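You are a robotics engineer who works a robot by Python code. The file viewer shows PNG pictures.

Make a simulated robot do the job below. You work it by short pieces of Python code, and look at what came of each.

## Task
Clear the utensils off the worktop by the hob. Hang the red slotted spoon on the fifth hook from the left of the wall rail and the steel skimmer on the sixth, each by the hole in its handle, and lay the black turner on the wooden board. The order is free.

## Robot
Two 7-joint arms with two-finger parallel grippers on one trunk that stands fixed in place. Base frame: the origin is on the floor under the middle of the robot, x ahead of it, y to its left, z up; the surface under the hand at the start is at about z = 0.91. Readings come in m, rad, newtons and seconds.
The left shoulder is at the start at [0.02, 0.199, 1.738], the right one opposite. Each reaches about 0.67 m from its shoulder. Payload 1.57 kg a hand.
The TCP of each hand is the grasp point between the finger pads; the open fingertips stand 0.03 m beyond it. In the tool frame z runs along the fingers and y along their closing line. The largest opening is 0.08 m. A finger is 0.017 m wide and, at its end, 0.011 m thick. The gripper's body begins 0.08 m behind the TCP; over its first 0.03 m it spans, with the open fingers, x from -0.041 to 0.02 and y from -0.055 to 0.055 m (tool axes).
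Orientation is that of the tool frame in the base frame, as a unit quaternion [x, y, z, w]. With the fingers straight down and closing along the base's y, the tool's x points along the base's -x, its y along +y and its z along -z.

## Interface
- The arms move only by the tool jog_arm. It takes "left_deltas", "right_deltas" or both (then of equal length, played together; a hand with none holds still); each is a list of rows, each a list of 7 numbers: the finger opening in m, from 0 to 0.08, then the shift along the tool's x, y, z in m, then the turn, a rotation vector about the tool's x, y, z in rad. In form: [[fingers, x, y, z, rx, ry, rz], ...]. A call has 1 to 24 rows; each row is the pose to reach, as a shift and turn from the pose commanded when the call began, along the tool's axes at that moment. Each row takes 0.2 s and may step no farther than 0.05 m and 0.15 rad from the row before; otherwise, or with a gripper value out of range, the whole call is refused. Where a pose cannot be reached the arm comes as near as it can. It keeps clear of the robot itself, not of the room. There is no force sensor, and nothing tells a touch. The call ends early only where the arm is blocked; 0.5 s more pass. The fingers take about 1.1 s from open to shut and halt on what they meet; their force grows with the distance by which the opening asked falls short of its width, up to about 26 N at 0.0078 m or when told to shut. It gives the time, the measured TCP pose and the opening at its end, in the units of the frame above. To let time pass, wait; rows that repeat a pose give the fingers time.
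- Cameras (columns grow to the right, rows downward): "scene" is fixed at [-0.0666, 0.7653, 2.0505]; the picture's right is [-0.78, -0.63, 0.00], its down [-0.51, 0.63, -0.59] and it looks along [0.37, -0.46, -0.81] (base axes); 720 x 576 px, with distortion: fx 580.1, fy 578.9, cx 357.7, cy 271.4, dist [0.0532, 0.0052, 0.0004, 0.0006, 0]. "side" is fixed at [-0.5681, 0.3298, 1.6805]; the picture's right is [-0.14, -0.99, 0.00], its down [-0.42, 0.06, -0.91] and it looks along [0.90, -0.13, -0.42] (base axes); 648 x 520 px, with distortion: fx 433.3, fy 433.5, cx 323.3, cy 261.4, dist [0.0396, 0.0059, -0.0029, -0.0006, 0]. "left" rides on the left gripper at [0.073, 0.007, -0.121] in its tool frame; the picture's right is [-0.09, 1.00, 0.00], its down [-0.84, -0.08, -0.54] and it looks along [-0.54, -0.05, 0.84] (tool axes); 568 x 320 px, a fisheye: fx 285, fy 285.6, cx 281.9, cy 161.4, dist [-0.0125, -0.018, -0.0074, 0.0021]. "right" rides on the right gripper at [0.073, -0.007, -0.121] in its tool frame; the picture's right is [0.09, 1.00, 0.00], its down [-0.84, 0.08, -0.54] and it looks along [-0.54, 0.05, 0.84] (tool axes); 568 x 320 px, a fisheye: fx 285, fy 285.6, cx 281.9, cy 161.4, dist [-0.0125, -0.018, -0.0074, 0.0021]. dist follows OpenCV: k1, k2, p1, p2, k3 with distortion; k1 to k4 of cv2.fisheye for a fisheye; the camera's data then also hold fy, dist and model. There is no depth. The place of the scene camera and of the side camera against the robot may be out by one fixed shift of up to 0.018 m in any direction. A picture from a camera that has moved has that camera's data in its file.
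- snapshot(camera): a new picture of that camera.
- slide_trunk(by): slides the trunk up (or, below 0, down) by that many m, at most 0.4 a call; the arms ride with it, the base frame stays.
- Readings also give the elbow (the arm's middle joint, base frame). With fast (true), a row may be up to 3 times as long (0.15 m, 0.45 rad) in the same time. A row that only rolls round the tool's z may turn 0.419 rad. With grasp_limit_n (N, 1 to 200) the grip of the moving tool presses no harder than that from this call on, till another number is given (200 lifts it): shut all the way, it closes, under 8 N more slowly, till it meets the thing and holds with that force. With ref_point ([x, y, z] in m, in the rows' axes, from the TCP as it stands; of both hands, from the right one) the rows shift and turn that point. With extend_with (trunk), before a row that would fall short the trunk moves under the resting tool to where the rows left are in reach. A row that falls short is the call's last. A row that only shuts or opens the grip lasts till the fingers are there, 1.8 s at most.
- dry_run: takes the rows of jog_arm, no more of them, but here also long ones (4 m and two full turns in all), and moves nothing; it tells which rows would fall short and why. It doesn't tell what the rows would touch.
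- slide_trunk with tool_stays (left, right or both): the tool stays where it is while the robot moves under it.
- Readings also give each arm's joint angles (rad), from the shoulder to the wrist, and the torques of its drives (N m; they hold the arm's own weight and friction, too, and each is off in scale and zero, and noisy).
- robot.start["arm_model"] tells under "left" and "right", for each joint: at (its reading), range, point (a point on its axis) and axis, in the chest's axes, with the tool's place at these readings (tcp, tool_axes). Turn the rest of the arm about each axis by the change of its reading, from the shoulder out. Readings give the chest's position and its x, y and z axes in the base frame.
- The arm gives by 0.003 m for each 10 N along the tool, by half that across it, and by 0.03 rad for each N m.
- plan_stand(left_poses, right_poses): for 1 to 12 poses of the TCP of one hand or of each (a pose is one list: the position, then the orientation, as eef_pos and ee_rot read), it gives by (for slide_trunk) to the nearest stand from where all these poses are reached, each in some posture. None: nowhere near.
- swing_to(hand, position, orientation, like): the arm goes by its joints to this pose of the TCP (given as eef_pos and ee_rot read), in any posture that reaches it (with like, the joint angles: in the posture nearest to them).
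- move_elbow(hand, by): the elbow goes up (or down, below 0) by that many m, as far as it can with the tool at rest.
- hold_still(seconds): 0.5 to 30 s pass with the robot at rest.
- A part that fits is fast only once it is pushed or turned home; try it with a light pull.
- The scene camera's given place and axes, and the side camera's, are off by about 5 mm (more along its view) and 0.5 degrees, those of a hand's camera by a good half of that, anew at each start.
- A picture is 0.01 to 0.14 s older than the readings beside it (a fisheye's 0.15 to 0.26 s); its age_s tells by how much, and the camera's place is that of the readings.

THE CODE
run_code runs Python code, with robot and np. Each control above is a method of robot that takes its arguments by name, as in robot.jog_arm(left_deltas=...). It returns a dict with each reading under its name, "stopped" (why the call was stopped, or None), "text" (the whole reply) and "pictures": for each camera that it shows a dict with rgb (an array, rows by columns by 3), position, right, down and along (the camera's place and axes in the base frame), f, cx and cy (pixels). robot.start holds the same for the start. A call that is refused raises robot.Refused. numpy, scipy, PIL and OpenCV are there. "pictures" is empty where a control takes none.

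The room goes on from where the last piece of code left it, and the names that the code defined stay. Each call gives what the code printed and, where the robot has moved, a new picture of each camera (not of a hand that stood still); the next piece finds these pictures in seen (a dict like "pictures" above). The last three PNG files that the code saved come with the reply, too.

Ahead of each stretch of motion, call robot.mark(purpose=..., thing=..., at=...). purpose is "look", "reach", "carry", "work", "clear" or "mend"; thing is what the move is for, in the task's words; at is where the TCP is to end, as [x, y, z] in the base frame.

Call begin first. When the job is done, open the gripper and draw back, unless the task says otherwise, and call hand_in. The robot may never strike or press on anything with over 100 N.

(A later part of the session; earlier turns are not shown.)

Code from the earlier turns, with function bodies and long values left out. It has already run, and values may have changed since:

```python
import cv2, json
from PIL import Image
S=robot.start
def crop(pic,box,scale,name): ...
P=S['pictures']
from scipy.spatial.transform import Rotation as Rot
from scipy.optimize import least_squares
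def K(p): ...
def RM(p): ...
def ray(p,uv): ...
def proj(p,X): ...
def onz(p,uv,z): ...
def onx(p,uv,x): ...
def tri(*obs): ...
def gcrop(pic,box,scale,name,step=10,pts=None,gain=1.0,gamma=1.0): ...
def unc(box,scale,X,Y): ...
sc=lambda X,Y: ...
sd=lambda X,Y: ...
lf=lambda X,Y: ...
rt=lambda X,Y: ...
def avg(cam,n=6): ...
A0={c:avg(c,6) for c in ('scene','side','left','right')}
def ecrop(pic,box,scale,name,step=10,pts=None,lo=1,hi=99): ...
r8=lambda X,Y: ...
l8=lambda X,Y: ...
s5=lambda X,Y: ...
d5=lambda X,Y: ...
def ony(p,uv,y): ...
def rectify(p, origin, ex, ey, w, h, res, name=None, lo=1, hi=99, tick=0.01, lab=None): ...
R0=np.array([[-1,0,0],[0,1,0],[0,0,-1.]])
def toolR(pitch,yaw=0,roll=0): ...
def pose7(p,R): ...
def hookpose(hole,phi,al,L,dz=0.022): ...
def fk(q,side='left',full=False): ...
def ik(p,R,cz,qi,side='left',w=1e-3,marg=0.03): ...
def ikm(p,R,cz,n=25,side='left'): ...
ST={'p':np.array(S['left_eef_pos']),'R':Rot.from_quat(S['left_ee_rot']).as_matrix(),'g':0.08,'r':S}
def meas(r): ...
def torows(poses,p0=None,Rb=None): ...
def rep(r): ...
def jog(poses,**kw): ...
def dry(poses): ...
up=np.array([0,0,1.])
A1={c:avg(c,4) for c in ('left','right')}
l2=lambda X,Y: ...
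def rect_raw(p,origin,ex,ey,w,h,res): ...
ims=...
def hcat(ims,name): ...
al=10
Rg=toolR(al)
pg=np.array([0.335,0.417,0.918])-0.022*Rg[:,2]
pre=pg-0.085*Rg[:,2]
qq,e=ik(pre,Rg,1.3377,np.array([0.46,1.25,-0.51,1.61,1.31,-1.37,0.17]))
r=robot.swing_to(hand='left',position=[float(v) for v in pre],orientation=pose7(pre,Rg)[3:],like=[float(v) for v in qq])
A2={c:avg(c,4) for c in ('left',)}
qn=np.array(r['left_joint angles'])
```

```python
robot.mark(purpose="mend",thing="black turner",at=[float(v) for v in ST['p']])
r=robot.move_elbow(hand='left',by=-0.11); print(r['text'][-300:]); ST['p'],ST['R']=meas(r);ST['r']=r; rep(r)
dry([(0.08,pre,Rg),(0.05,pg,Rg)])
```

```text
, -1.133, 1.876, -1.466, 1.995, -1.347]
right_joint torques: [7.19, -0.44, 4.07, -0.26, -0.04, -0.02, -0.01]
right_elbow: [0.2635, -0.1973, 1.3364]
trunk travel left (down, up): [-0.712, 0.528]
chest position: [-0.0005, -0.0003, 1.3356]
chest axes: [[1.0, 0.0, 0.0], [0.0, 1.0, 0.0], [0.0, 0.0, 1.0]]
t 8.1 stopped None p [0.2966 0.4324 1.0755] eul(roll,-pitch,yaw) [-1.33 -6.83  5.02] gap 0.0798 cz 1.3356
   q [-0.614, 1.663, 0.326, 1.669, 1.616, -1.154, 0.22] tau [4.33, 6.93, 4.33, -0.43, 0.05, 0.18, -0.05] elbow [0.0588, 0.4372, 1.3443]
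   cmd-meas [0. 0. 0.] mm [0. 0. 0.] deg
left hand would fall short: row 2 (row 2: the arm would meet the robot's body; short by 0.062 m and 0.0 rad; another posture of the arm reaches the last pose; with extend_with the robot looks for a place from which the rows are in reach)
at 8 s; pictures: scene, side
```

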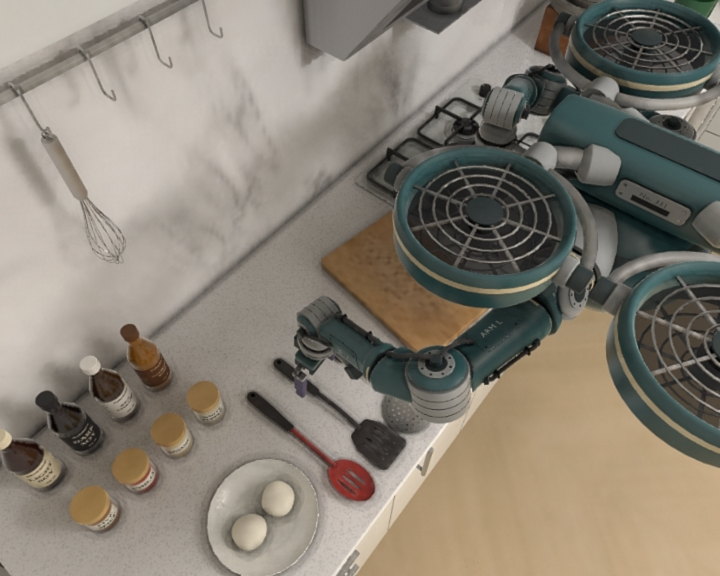

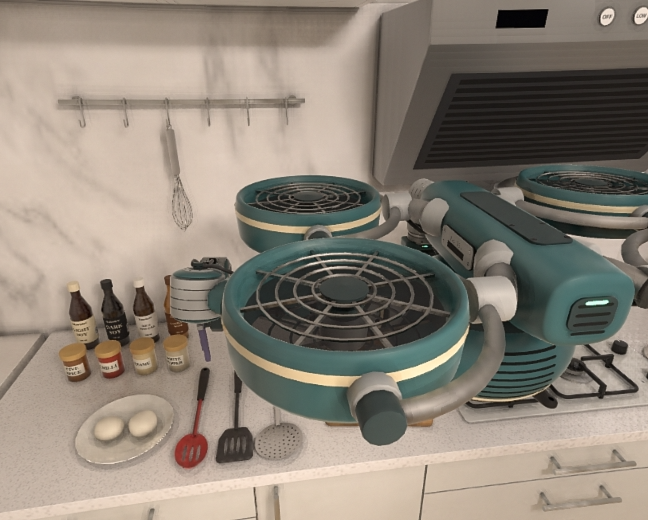

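```python
def eul(R): return Rot.from_matrix(R@R0.T).as_euler('xyz',degrees=True).round(1)
qa=np.array([-0.36, 1.676, 0.553, 1.792, 1.71, -1.735, 0.279])
def showpath(qa,qb,cz,n=6):
    for t in np.linspace(0,1,n):
        p,R=fk(qa+(qb-qa)*t); print('  ',round(t,2),(p+[0,0,cz]).round(4),eul(R))
showpath(qa,qq,1.3377,9)
qn=np.array([-0.588, 1.679, 0.278, 1.665, 1.63, -1.131, 0.218])
qw,e=ik(pre,Rg,1.3377,qa+(qn-qa)/0.7);print(qw,e,(qn-qa)/(qw-qa))
showpath(qa,qw,1.3377,9)
```

```text
0.0 [0.2704 0.4005 1.1957] [ 0.  0. -0.]
   0.12 [0.2747 0.412  1.1758] [-0.5 -1.5  2.3]
   0.25 [0.2789 0.4212 1.1546] [-0.9 -2.9  4.1]
   0.38 [0.2834 0.4277 1.1325] [-1.2 -4.2  5.1]
   0.5 [0.2883 0.4314 1.1099] [-1.4 -5.4  5.6]
   0.62 [0.2939 0.432  1.0872] [-1.3 -6.5  5.3]
   0.75 [0.3004 0.4297 1.0649] [-1.1 -7.6  4.3]
   0.88 [0.3079 0.4246 1.0435] [-0.7 -8.8  2.5]
   1.0 [0.3164 0.417  1.0234] [  0. -10.  -0.]
[-0.962   1.8992  0.3001  1.6162  1.7261 -0.7162  0.212 ] 6.506079381344643e-06 [ 0.3788  0.0134  1.0874  0.7225 -4.9668  0.5929  0.9104]
   0.0 [0.2704 0.4005 1.1957] [ 0.  0. -0.]
   0.12 [0.2825 0.3994 1.1747] [-0.7 -1.   0.3]
   0.25 [0.2927 0.3993 1.153 ] [-1.1 -2.1  0.7]
   0.38 [0.3012 0.4003 1.131 ] [-1.4 -3.2  1. ]
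   0.5 [0.3078 0.4022 1.1088] [-1.4 -4.5  1.2]
   0.62 [0.3126 0.405  1.0867] [-1.3 -5.8  1.2]
   0.75 [0.3156 0.4085 1.065 ] [-1.  -7.1  1. ]
   0.88 [0.3169 0.4126 1.0438] [-0.6 -8.5  0.7]
   1.0 [0.3164 0.417  1.0234] [  0. -10.  -0.]
at 8 s; pictures: none, as the robot has not moved
```

```python
qn=np.array(ST['r']['left_joint angles']);cz=1.3375
def fkw(q,cz): 
    p,R=fk(q);return p+[0,0,cz],R
def ikfix(p,R,cz,qi,wq):
    def f(q):
        pp,RR=fkw(q,cz); return np.r_[(pp-p)*np.array([0.02,1,1]),0.2*Rot.from_matrix(RR@R.T).as_rotvec(),wq*(q-qi)]
    return least_squares(f,qi).x
Rb=toolR(al,-9);pb=np.array([0.415,0.09,0.94])-0.022*Rb[:,2]
for q1,q2 in ((-0.6,1.4),(-0.55,1.3),(-0.45,1.3),(-0.4,1.2),(-0.6,1.2)):
    qi=qn.copy();qi[0]=q1;qi[1]=q2
    qt=ikfix(np.array([0.28,0.425,1.03]),Rg,cz,qi,np.array([1,1,1e-3,1e-3,1e-3,1e-3,1e-3]))
    print(qt.round(2),fkw(qt,cz)[0])
    ps=[(0.07,)+fkw(qn+(qt-qn)*t,cz) for t in np.linspace(0,1,7)[1:]]
    r=robot.dry_run(left_deltas=torows(ps+[(0.05,pg-0.05*Rg[:,2],Rg),(0.05,pg,Rg),(0,pg+0.06*up,Rg),(0,pb+0.04*up,Rb),(0,pb,Rb)]));print('   ',r['text'])
```

```text
[-0.6   1.4   0.32  1.79  1.33 -1.15  0.18] [0.2725 0.425  1.03  ]
    every row is in reach
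[-0.55  1.3   0.35  1.81  1.26 -1.25  0.15] [0.267 0.425 1.03 ]
    every row is in reach
[-0.45  1.3   0.26  1.79  1.26 -1.26  0.15] [0.2733 0.425  1.03  ]
    every row is in reach
[-0.4   1.2   0.3   1.8   1.19 -1.36  0.11] [0.2702 0.425  1.03  ]
    every row is in reach
[-0.6   1.2   0.46  1.86  1.21 -1.32  0.12] [0.254 0.425 1.03 ]
    every row is in reach
at 8 s; pictures: scene, side
```

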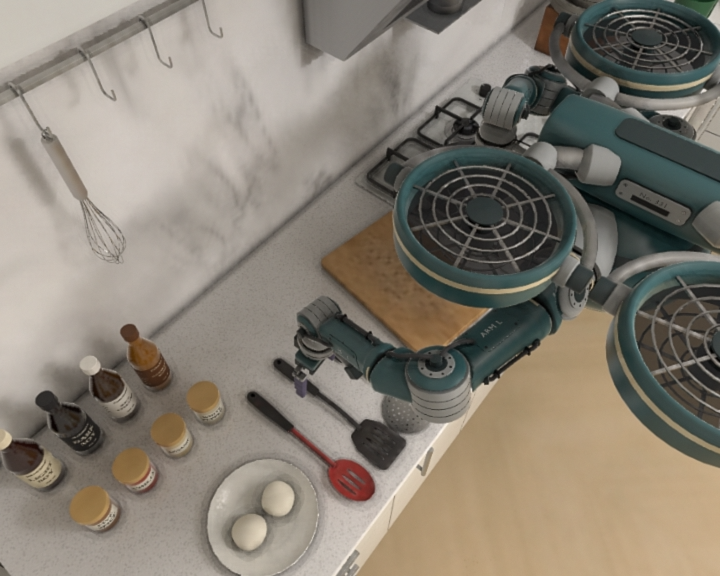

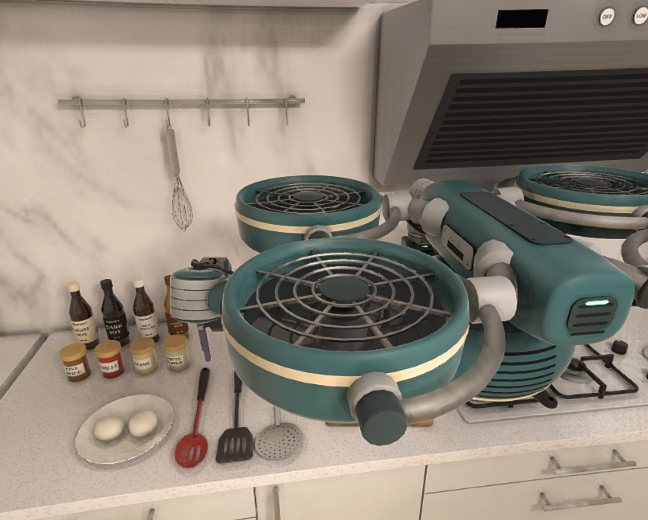

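```python
def smooth(way,n):
    # way: list of (g,p,R) incl. start; Catmull-like smoothing by cubic spline over chord length
    from scipy.interpolate import PchipInterpolator
    Pp=np.array([w[1] for w in way]);Rr=Rot.from_matrix(np.array([w[2] for w in way]));G=np.array([w[0] for w in way])
    rv=(Rr[0].inv()*Rr).as_rotvec()
    d=np.sqrt(np.sum(np.diff(Pp,axis=0)**2,1)+(0.3*np.linalg.norm(np.diff(rv,axis=0),axis=1))**2)+1e-6
    s=np.r_[0,np.cumsum(d)]/d.sum()
    t=np.linspace(0,1,n+1)[1:]; t=0.5*t+0.5*(3*t**2-2*t**3)
    pi=PchipInterpolator(s,Pp)(t);ri=PchipInterpolator(s,rv)(t);gi=np.clip(np.interp(t,s,G),0,0.08)
    return [(gi[i],pi[i],(Rr[0]*Rot.from_rotvec(ri[i])).as_matrix()) for i in range(n)]
def cur(): return (ST['g'],ST['p'],ST['R'])
qi=qn.copy();qi[0]=-0.55;qi[1]=1.3
qt=ikfix(np.array([0.28,0.425,1.03]),Rg,cz,qi,np.array([1,1,1e-3,1e-3,1e-3,1e-3,1e-3]))
pre2=pg-0.045*Rg[:,2]
way=[cur()]+[(0.07,)+fkw(qn+(qt-qn)*t,cz) for t in (0.5,1)]+[(0.05,np.array([0.30,0.419,1.0]),Rg),(0.045,pre2,Rg)]
ps=smooth(way,10)
r=dry(ps+[(0.05,pg,Rg),(0,pg+0.06*up,Rg),(0,pb+0.04*up,Rb),(0,pb,Rb)])
if 'every row' in r['text']:
    robot.mark(purpose="reach",thing="black turner",at=[float(v) for v in pg])
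    r=jog(ps)
    A3={'left':avg('left',4)}
    gcrop(A3['left'],(170,0,400,260),4.5,'a.png',gamma=0.6,step=20)
```

```text
left hand would fall short: row 9, 10, 11, 12, 13, 14 (row 9: the arm would meet the robot's body; short by 0.005 m and 0.0 rad; another posture of the arm reaches the last pose; with extend_with the robot looks for a place from which the rows are in reach)
at 8 s; pictures: scene, side
```

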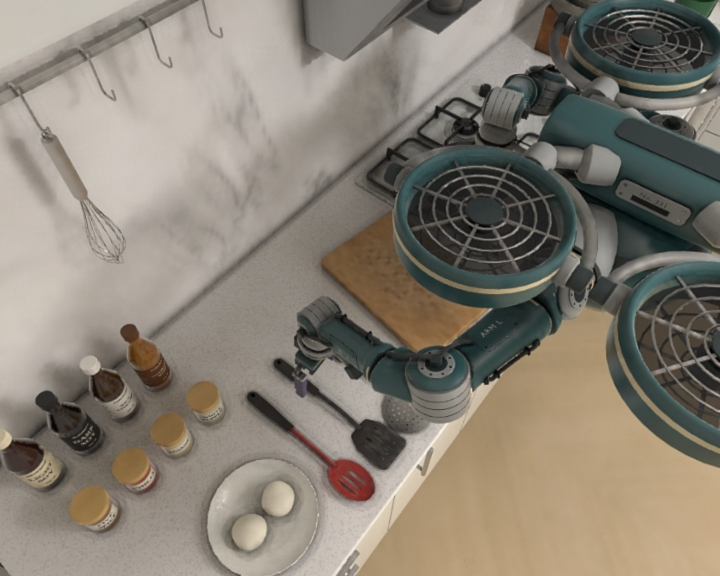

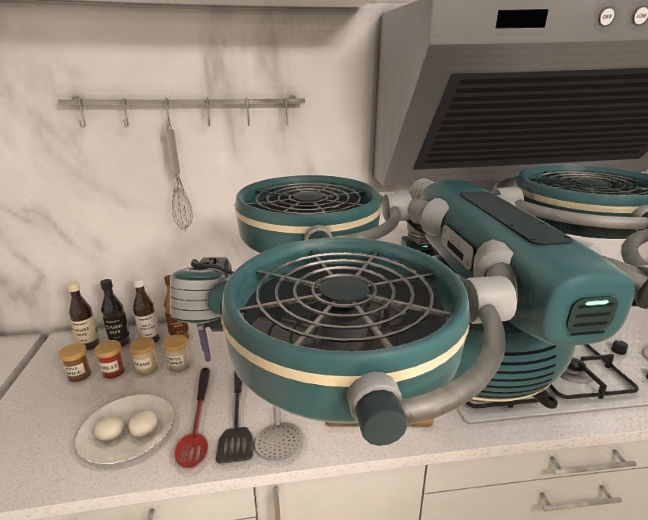

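```python
qi=qn.copy();qi[0]=-0.55;qi[1]=1.22
qt=ikfix(np.array([0.28,0.422,1.03]),Rg,cz,qi,np.array([1,1,1e-3,1e-3,1e-3,1e-3,1e-3]))
pt,Rt=fkw(qt,cz);print(qt,pt);showpath(qn,qt,cz,5)
robot.mark(purpose="mend",thing="black turner",at=[float(v) for v in pt])
r=robot.swing_to(hand='left',position=[float(v) for v in pt],orientation=pose7(pt,Rg)[3:],like=[float(v) for v in qt])
ST['r']=r
ST['p'],ST['R']=(pt.copy(),Rg.copy()) if r['stopped'] is None else meas(r)
rep(r)
ps=smooth([cur(),(0.05,np.array([0.305,0.419,1.005]),Rg),(0.045,pre2,Rg)],5)
r=dry(ps+[(0.05,pg,Rg),(0,pg+0.06*up,Rg),(0,pb+0.04*up,Rb),(0,pb,Rb)])
A3={'left':avg('left',4)}
```

```text
[-0.55    1.22    0.4013  1.855   1.2108 -1.3182  0.1392] [0.2598 0.422  1.03  ]
   0.0 [0.2963 0.4316 1.0765] [-1.3 -6.8  5. ]
   0.25 [0.2846 0.4306 1.0634] [-1.3 -7.2  3.3]
   0.5 [0.2748 0.4284 1.0512] [-1.1 -7.9  1.9]
   0.75 [0.2666 0.4255 1.04  ] [-0.6 -8.8  0.7]
   1.0 [0.2598 0.422  1.03  ] [ -0. -10.   0.]
t 9.6 stopped None p [0.2592 0.4217 1.0291] eul(roll,-pitch,yaw) [-0.22 -9.98 -0.1 ] gap 0.0798 cz 1.337
   q [-0.545, 1.215, 0.405, 1.852, 1.213, -1.328, 0.129] tau [2.91, 7.44, 4.06, 0.99, 0.0, 0.25, -0.04] elbow [0.0011, 0.4232, 1.2625]
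   cmd-meas [0.6339 0.3012 0.9002] mm [ 0.22 -0.02  0.13] deg
every row is in reach
at 10 s; pictures: scene, left, side
```

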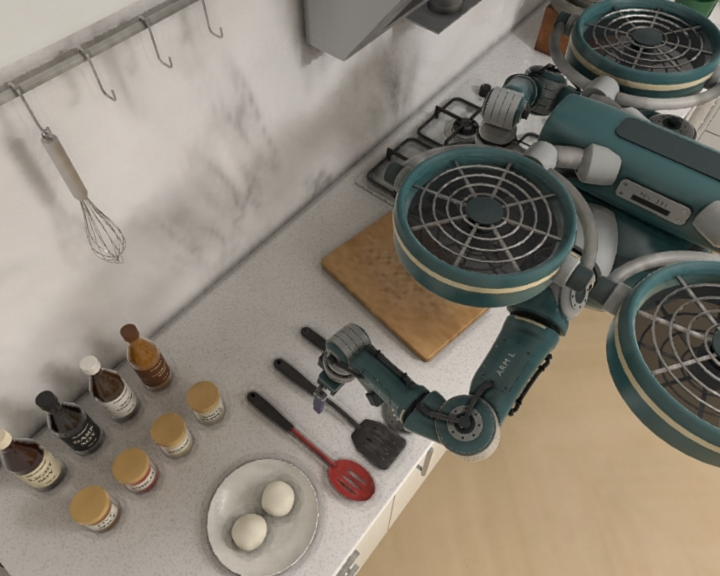

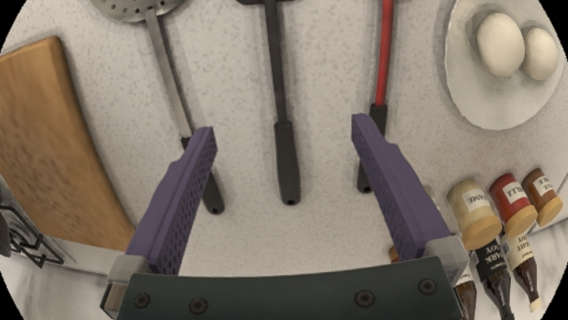

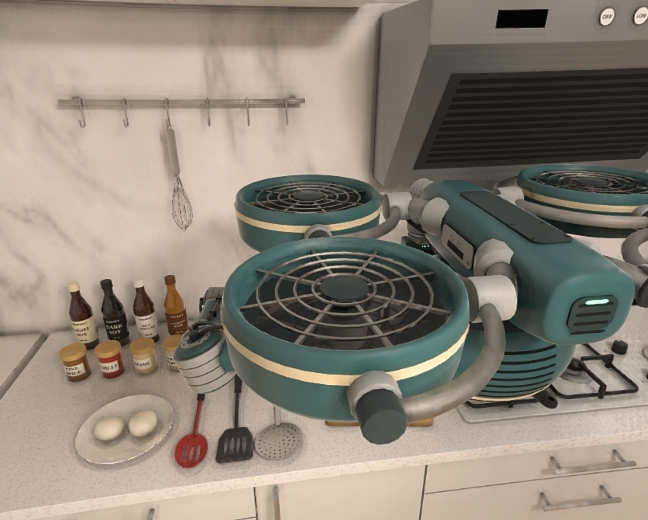

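```python
def toolpose_of(pic,r):
    p,R=meas(r); return R.T@(pic['position']-p),R.T@RM(pic)
rs=robot.snapshot(camera='left'); print([k for k in rs.keys()])
ct,cR=toolpose_of(A3['left'],ST['r']);print(ct,cR.T)
pt_=dict(A3['left']);pt_['position']=ct;pt_['right'],pt_['down'],pt_['along']=cR.T
g=0.0399
tips=np.array([[0.0085,-g,0.03],[-0.0085,-g,0.03],[0.0085,g,0.03],[-0.0085,g,0.03],[0.0085,-g,-0.03],[-0.0085,-g,-0.03],[0.0085,g,-0.03],[-0.0085,g,-0.03]])
uv=proj(pt_,tips);print(uv)
gcrop(A1['left'],(170,110,240,200),10,'a.png',pts=uv,gamma=0.7)
gcrop(A0['left'],(335,100,405,200),10,'b.png',pts=uv,gamma=0.7)
ims=[rectify(p['left'],(0.62,0.60,0.91),(0,-1,0),(-1,0,0),0.38,0.45,0.0008,tick=0.05,lo=40,hi=100) for p in (A1,A2,A3)]
hcat(ims,'c.png')
```

```text
['stopped', 'text', 'taken', 'pictures']
[ 0.0724  0.0059 -0.122 ] [[-0.0935  0.9956  0.0005]
 [-0.8374 -0.0784 -0.5409]
 [-0.5385 -0.051   0.8411]]
[[215.2946 118.8996]
 [220.753  143.7441]
 [350.4692 107.3285]
 [350.0132 133.1495]
 [187.0844 178.9083]
 [197.6831 209.2491]
 [380.8467 163.9723]
 [376.7082 196.3728]]
at 10 s; pictures: a.png, b.png, c.png
```

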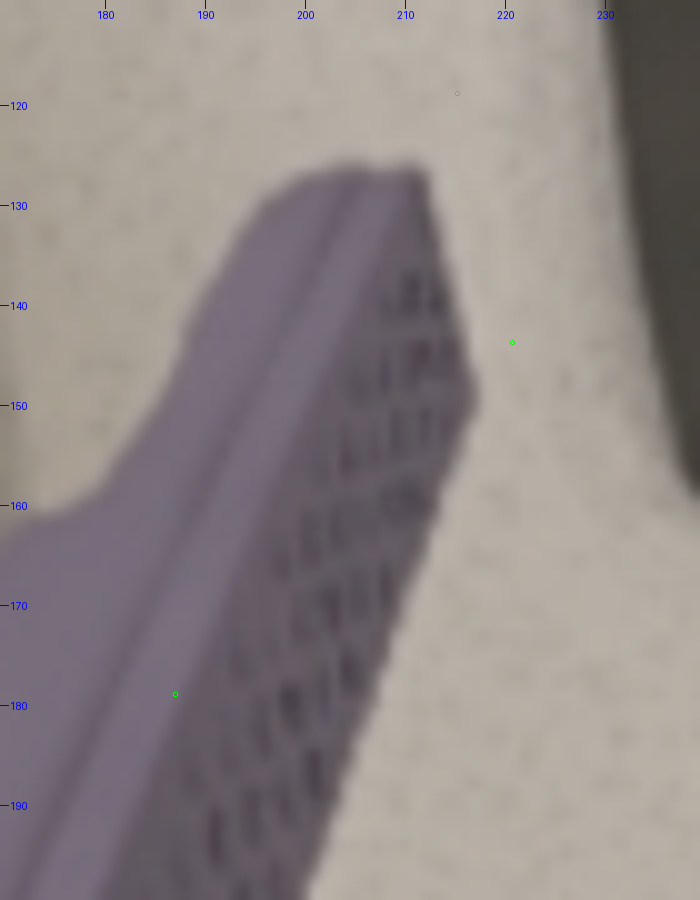

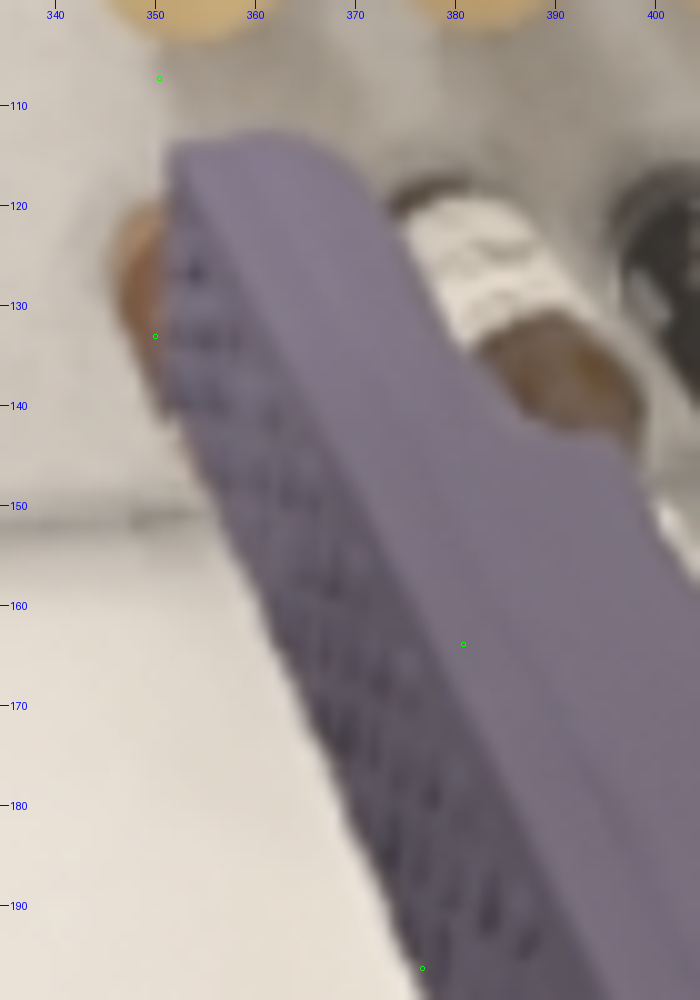

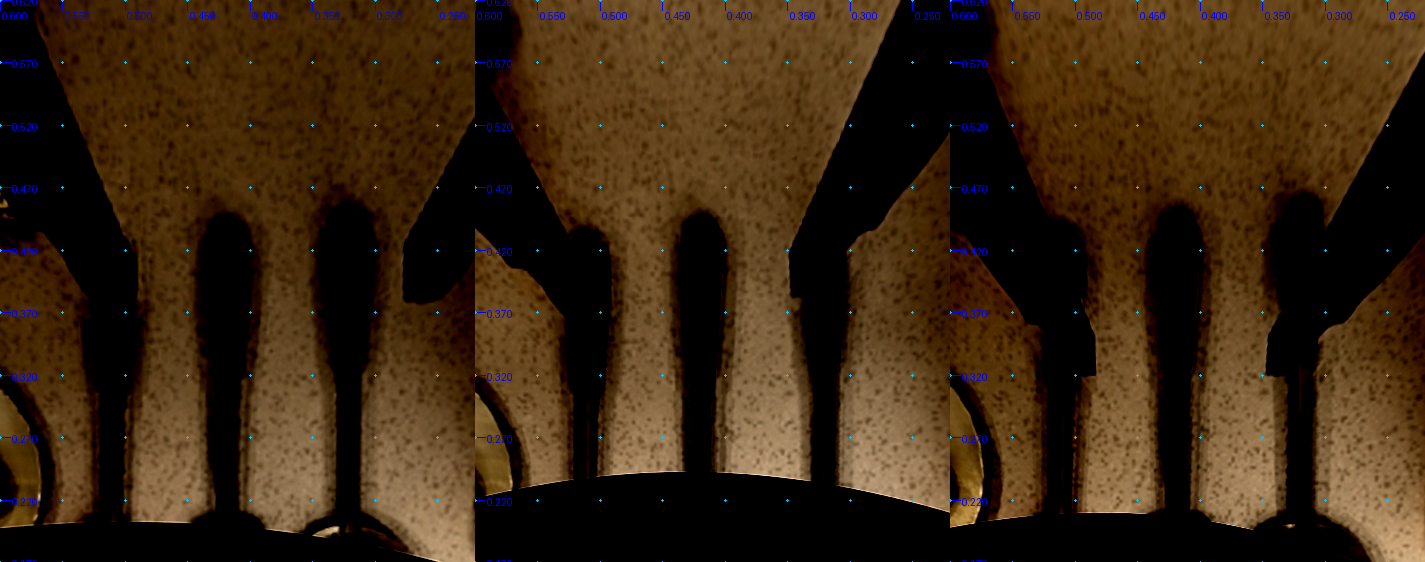

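```python
def gray(a): return cv2.cvtColor(a,cv2.COLOR_RGB2GRAY).astype(np.float32)
def hp(a,s=6): return a-cv2.GaussianBlur(a,(0,0),s)
def match_plane(pa,pb,z,xr,yr,res=0.0005,half=22,srch=14,step=0.012,thr=0.6,minb=90):
    org=np.array([xr[1],yr[1],z]);ex=np.array([0,-1,0.]);ey=np.array([-1,0,0.])
    ga,gb=[gray(rect_raw(p,org,ex,ey,yr[1]-yr[0],xr[1]-xr[0],res)) for p in (pa,pb)]
    a,b=hp(cv2.GaussianBlur(ga,(0,0),1.0)),hp(cv2.GaussianBlur(gb,(0,0),1.0));out=[]
    st=int(step/res);m=half+srch
    for i in range(m,a.shape[0]-m,st):
        for j in range(m,a.shape[1]-m,st):
            if ga[i-half-4:i+half+5,j-half-4:j+half+5].min()<minb or gb[i-half-4:i+half+5,j-half-4:j+half+5].min()<minb: continue
            c=cv2.matchTemplate(b[i-m:i+m+1,j-m:j+m+1],a[i-half:i+half+1,j-half:j+half+1],cv2.TM_CCOEFF_NORMED)
            _,mx,_,(u,v)=cv2.minMaxLoc(c)
            if mx<thr or u in(0,2*srch) or v in (0,2*srch): continue
            du=(c[v,u-1]-c[v,u+1])/(2*(c[v,u-1]-2*c[v,u]+c[v,u+1]));dv=(c[v-1,u]-c[v+1,u])/(2*(c[v-1,u]-2*c[v,u]+c[v+1,u]))
            Xa=org+ex*(j+.5)*res+ey*(i+.5)*res;Xb=Xa+ex*(u+du-srch)*res+ey*(v+dv-srch)*res
            out.append((proj(pa,Xa),proj(pb,Xb),Xa,Xb-Xa))
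    return out
views=[A1['left'],A2['left'],A3['left']]
M={}
for i,j in ((0,1),(1,2),(0,2)):
    M[i,j]=match_plane(views[i],views[j],0.91,(0.2,0.66),(0.2,0.62))
    d=np.array([m[3] for m in M[i,j]]);print(i,j,len(d),d.mean(0)*1000,d.std(0)*1000)
def fixcam(p,x):
    q=dict(p);Rc=RM(p);q['position']=np.array(p['position'])+Rc@x[:3];R2=Rc@Rot.from_rotvec(x[3:6]).as_matrix()
    q['right'],q['down'],q['along']=R2.T;return q
def rays(p,uv):
    uv=np.array(uv,float).reshape(-1,1,2)
    n=(cv2.fisheye.undistortPoints(uv,K(p),np.array(p['dist'],float).reshape(4,1)) if p['model']=='fisheye' else cv2.undistortPoints(uv,K(p),np.array(p['dist'],float)))[:,0]
    d=np.c_[n,np.ones(len(n))]@RM(p).T;return d/np.linalg.norm(d,axis=1)[:,None]
# nominal tool-frame camera
NOM=dict(A3['left']);NOM['position']=np.array([0.073,0.0068,-0.1213]);NOM['right'],NOM['down'],NOM['along']=cR.T
for pic,rr in ((P['left'],S),): print('start tool cam',toolpose_of(pic,rr)[0],toolpose_of(pic,rr)[1].T)
tipuv=np.array([[212,125.7],[217.5,149.5],[351,113.8],[351.0,139.3]])
def resid(x,tipw=1.0):
    o=[]
    vs=[fixcam(fixcam(v,x[:6]),x[8+6*k:14+6*k]) for k,v in enumerate(views)]
    for (i,j),m in M.items():
        ua=np.array([t[0] for t in m]);ub=np.array([t[1] for t in m])
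        d=rays(vs[i],ua);X=vs[i]['position']+d*((x[6]-vs[i]['position'][2])/d[:,2])[:,None]
        o.append(((proj(vs[j],X)-ub)/0.5).ravel())
    T=tips[:4].copy();T[:,2]=x[7]
    o.append(tipw*(proj(fixcam(NOM,x[:6]),T)-tipuv).ravel()/0.7)
    o+= [x[:3]/0.002,x[3:6]/0.004,[(x[7]-0.03)/0.002]]
    for k in range(len(views)): o+=[x[8+6*k:11+6*k]/0.0005,x[11+6*k:14+6*k]/0.002]
    return np.concatenate(o)
x0=np.zeros(8+18);x0[6]=0.91;x0[7]=0.03
s=least_squares(resid,x0,loss='soft_l1',x_scale=0.001);x=s.x
print('mount',x[:3]*1000,np.degrees(x[3:6]),'worktop',x[6],'tip z',x[7],'rms',np.sqrt(np.mean(s.fun**2)));print(x[8:].reshape(3,6)*1000)
T=tips[:4].copy();T[:,2]=x[7];print(proj(fixcam(NOM,x[:6]),T)-tipuv)
XL=x[:6].copy();ZW=x[6];XB=x.copy()
```

```text
0 1 562 [-0.1796  0.7132  0.    ] [0.7474 0.9215 0.    ]
1 2 528 [ 1.8788 -1.0009  0.    ] [0.7075 0.6515 0.    ]
0 2 586 [ 1.728  -0.3524  0.    ] [0.905  0.9369 0.    ]
start tool cam [ 0.073   0.0063 -0.1215] [[-0.0927  0.9957 -0.0009]
 [-0.8349 -0.0782 -0.5448]
 [-0.5425 -0.0497  0.8386]]
mount [-0.5709 -1.1023  0.7031] [0.0046 0.168  0.139 ] worktop 0.9122542353132971 tip z 0.025993796083241347 rms 0.8806940912901005
[[ 0.1614  0.3765  0.0684  1.337   0.0549 -0.576 ]
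 [-0.1123 -0.4991  0.3954 -2.8766 -0.7451  3.0822]
 [-0.0282  0.0772 -0.7454  0.4416  1.8107 -0.2874]]
[[ 0.0385 -0.3779]
 [ 0.3798  1.0463]
 [ 0.0146 -0.6285]
 [-0.5597  0.1642]]
at 10 s; pictures: none, as the robot has not moved
```

```python
V=[fixcam(fixcam(v,XB[:6]),XB[8+6*k:14+6*k]) for k,v in enumerate(views)]
def gam(a,g=0.5): return (255*(a/255.)**g).astype(np.uint8)
def rectg(p,origin,ex,ey,w,h,res,tick=0.01,g=0.55):
    q=dict(p);q['rgb']=gam(p['rgb'],g);return rectify(q,origin,ex,ey,w,h,res,tick=tick,lo=0,hi=100)
hcat([rectg(v,(0.45,0.44,0.92),(0,-1,0),(-1,0,0),0.05,0.15,0.00016) for v in V]+[rectg(A1['right'],(0.45,0.44,0.92),(0,-1,0),(-1,0,0),0.05,0.15,0.00016)],'a.png')
hcat([rectg(v,(0.46,0.35,0.92),(0,-1,0),(-1,0,0),0.05,0.15,0.00016) for v in V]+[rectg(A1['right'],(0.46,0.35,0.92),(0,-1,0),(-1,0,0),0.05,0.15,0.00016)],'b.png')
hcat([rectg(v,(0.44,0.53,0.92),(0,-1,0),(-1,0,0),0.05,0.15,0.00016) for v in V]+[rectg(A1['right'],(0.44,0.53,0.92),(0,-1,0),(-1,0,0),0.05,0.15,0.00016)],'c.png')
```

```text
at 10 s; pictures: a.png, b.png, c.png
```

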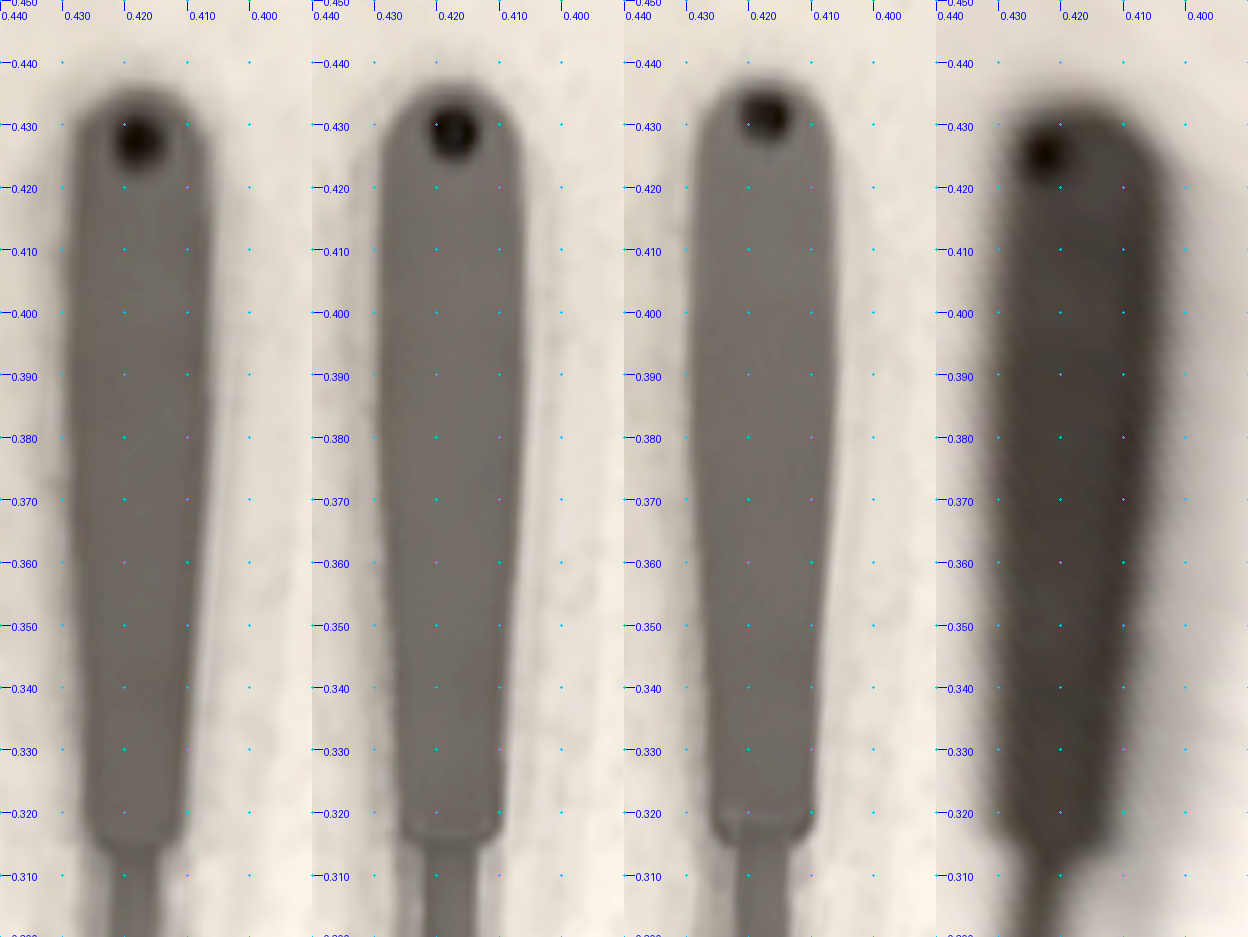

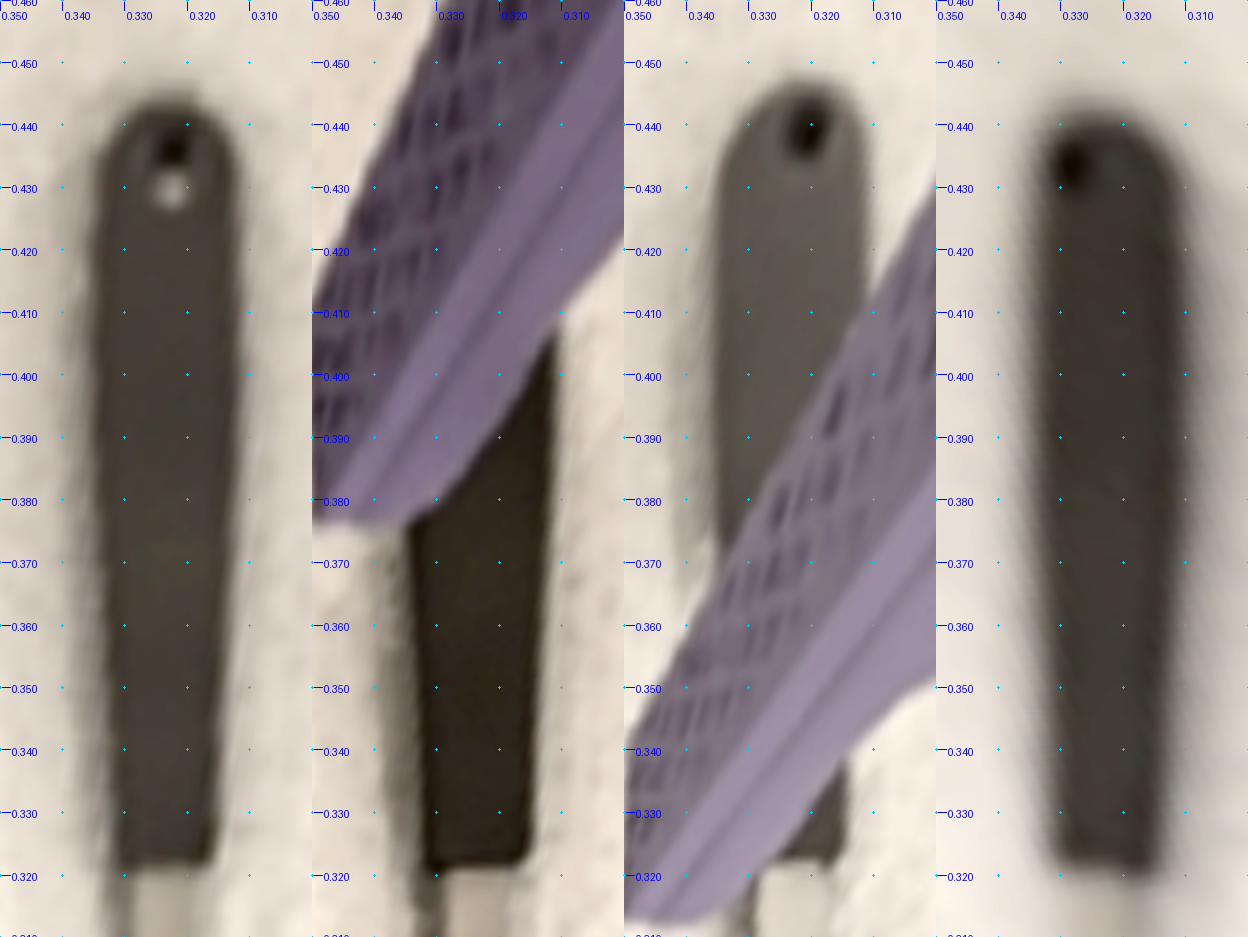

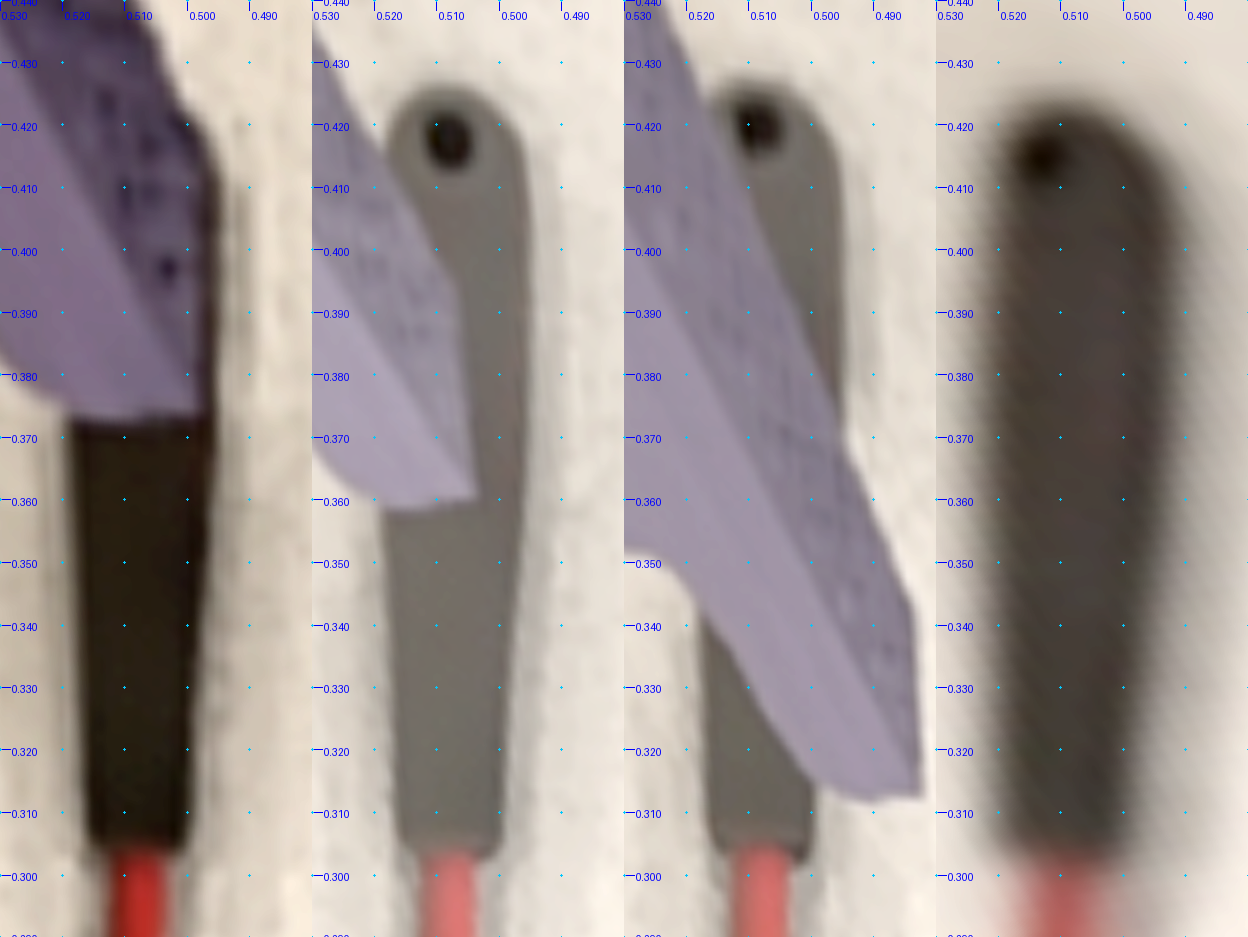

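```python
pg=np.array([0.331,0.4177,0.9428])
ps=smooth([cur(),(0.055,np.array([0.31,0.419,0.995]),Rg),(0.045,pg-0.022*Rg[:,2],Rg),(0.042,pg,Rg)],9)
robot.mark(purpose="reach",thing="black turner",at=[float(v) for v in pg])
r=jog(ps+[(0.042,pg,Rg)])
A4={'left':avg('left',3)}
if r['stopped'] is None and np.linalg.norm(meas(r)[0]-pg)<0.003:
    r=jog([(0.0,pg,Rg)])
A5={'left':avg('left',3)}
hcat([Image.fromarray(gam(a['left']['rgb'],0.6)).crop((190,0,380,290)).resize((684,1044),Image.BICUBIC) for a in (A4,A5)],'a.png')
```

```text
t 12.2 stopped None p [0.3295 0.42   0.9425] eul(roll,-pitch,yaw) [ 0.02 -9.76 -0.23] gap 0.0426 cz 1.337
   q [0.251, 0.946, -0.328, 1.297, 0.995, -1.229, -0.04] tau [4.47, 7.05, 3.56, 1.51, 0.03, 0.14, -0.05] elbow [0.0813, 0.3854, 1.1995]
   cmd-meas [ 1.5 -2.3  0.3] mm [-0.02 -0.24  0.23] deg
t 13.2 stopped None p [0.3295 0.4199 0.9425] eul(roll,-pitch,yaw) [ 0.02 -9.76 -0.23] gap 0.0082 cz 1.337
   q [0.251, 0.946, -0.328, 1.299, 0.995, -1.229, -0.04] tau [4.82, 7.05, 3.56, 1.54, -0.04, 0.17, -0.06] elbow [0.0813, 0.3854, 1.1995]
   cmd-meas [ 1.5 -2.2  0.3] mm [-0.02 -0.24  0.23] deg
at 13 s; pictures: scene, left, side, a.png
```

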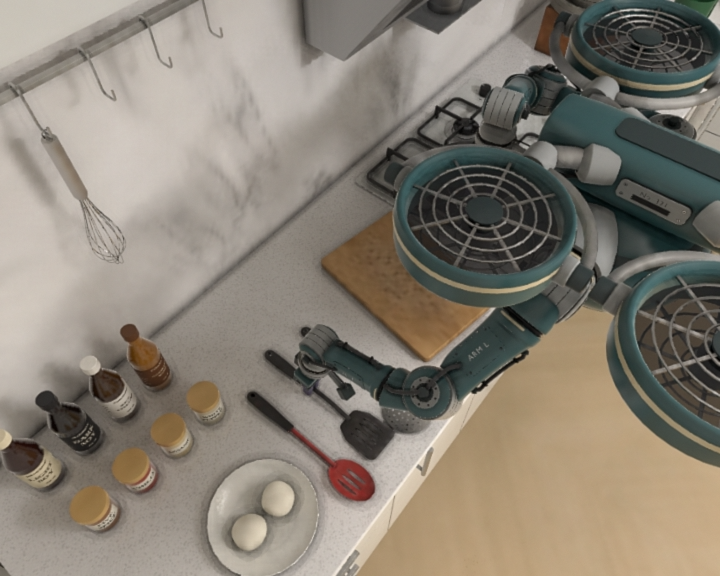

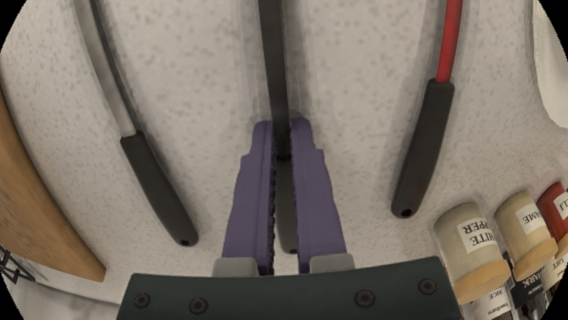

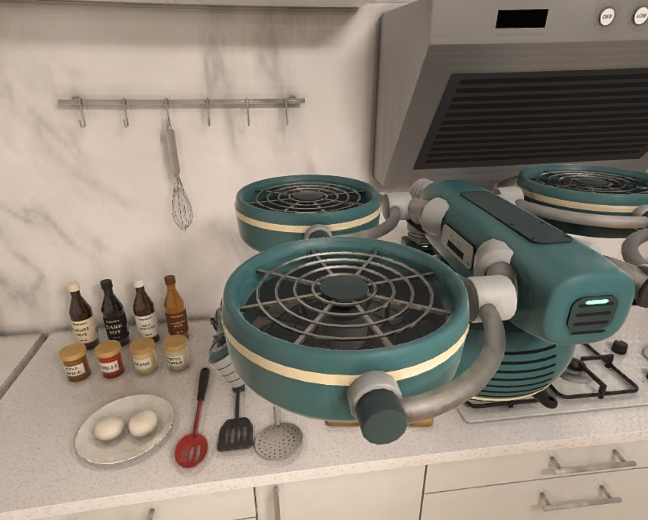

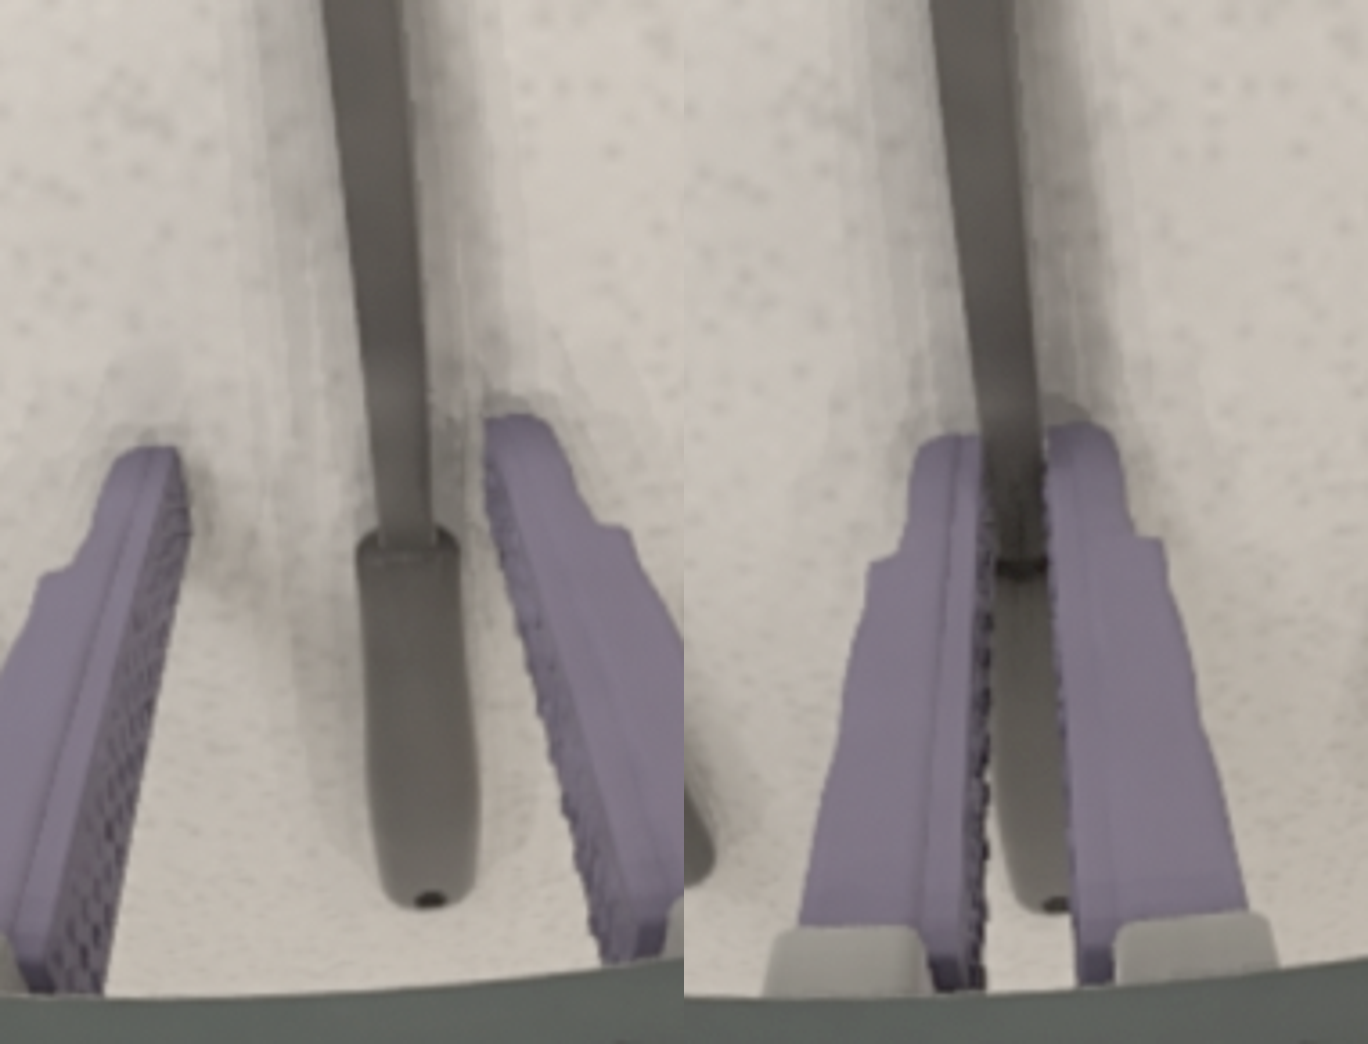

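```python
A5['scene']=avg('scene',3);A5['side']=avg('side',3)
L4,L5=fixcam(A4['left'],XL),fixcam(A5['left'],XL)
hcat([rectg(v,(0.48,0.56,0.92),(0,-1,0),(-1,0,0),0.28,0.26,0.00055,tick=0.02) for v in (V[1],L4,L5)],'a.png')
hcat([rectg(v,(0.49,0.58,0.912),(0,-1,0),(-1,0,0),0.33,0.41,0.0005,tick=0.02) for v in (A0['scene'],A5['scene'])],'b.png')
hcat([rectg(v,(0.49,0.58,0.908),(0,-1,0),(-1,0,0),0.33,0.41,0.0005,tick=0.02) for v in (A0['side'],A5['side'])],'c.png')
m=match_plane(V[1],L4,ZW,(0.24,0.5),(0.3,0.55));d=np.array([t[3] for t in m]);print(len(d),d.mean(0)*1000,d.std(0)*1000)
for z in (0.908,0.91,0.912,0.914,0.916):
    m=match_plane(V[1],L4,z,(0.24,0.5),(0.3,0.55));d=np.array([t[3] for t in m]);print(z,len(d),d.mean(0)*1000,d.std(0)*1000)
```

```text
47 [0.4407 1.8223 0.    ] [0.443  0.3829 0.    ]
0.908 44 [1.7063 1.5861 0.    ] [0.7998 0.3359 0.    ]
0.91 45 [1.1103 1.6963 0.    ] [0.2529 0.1136 0.    ]
0.912 47 [0.5188 1.8055 0.    ] [0.3742 0.3462 0.    ]
0.914 46 [-0.0862  1.8779  0.    ] [0.9446 0.6578 0.    ]
0.916 47 [-0.6785  1.7959  0.    ] [1.5447 1.1392 0.    ]
at 13 s; pictures: a.png, b.png, c.png
```

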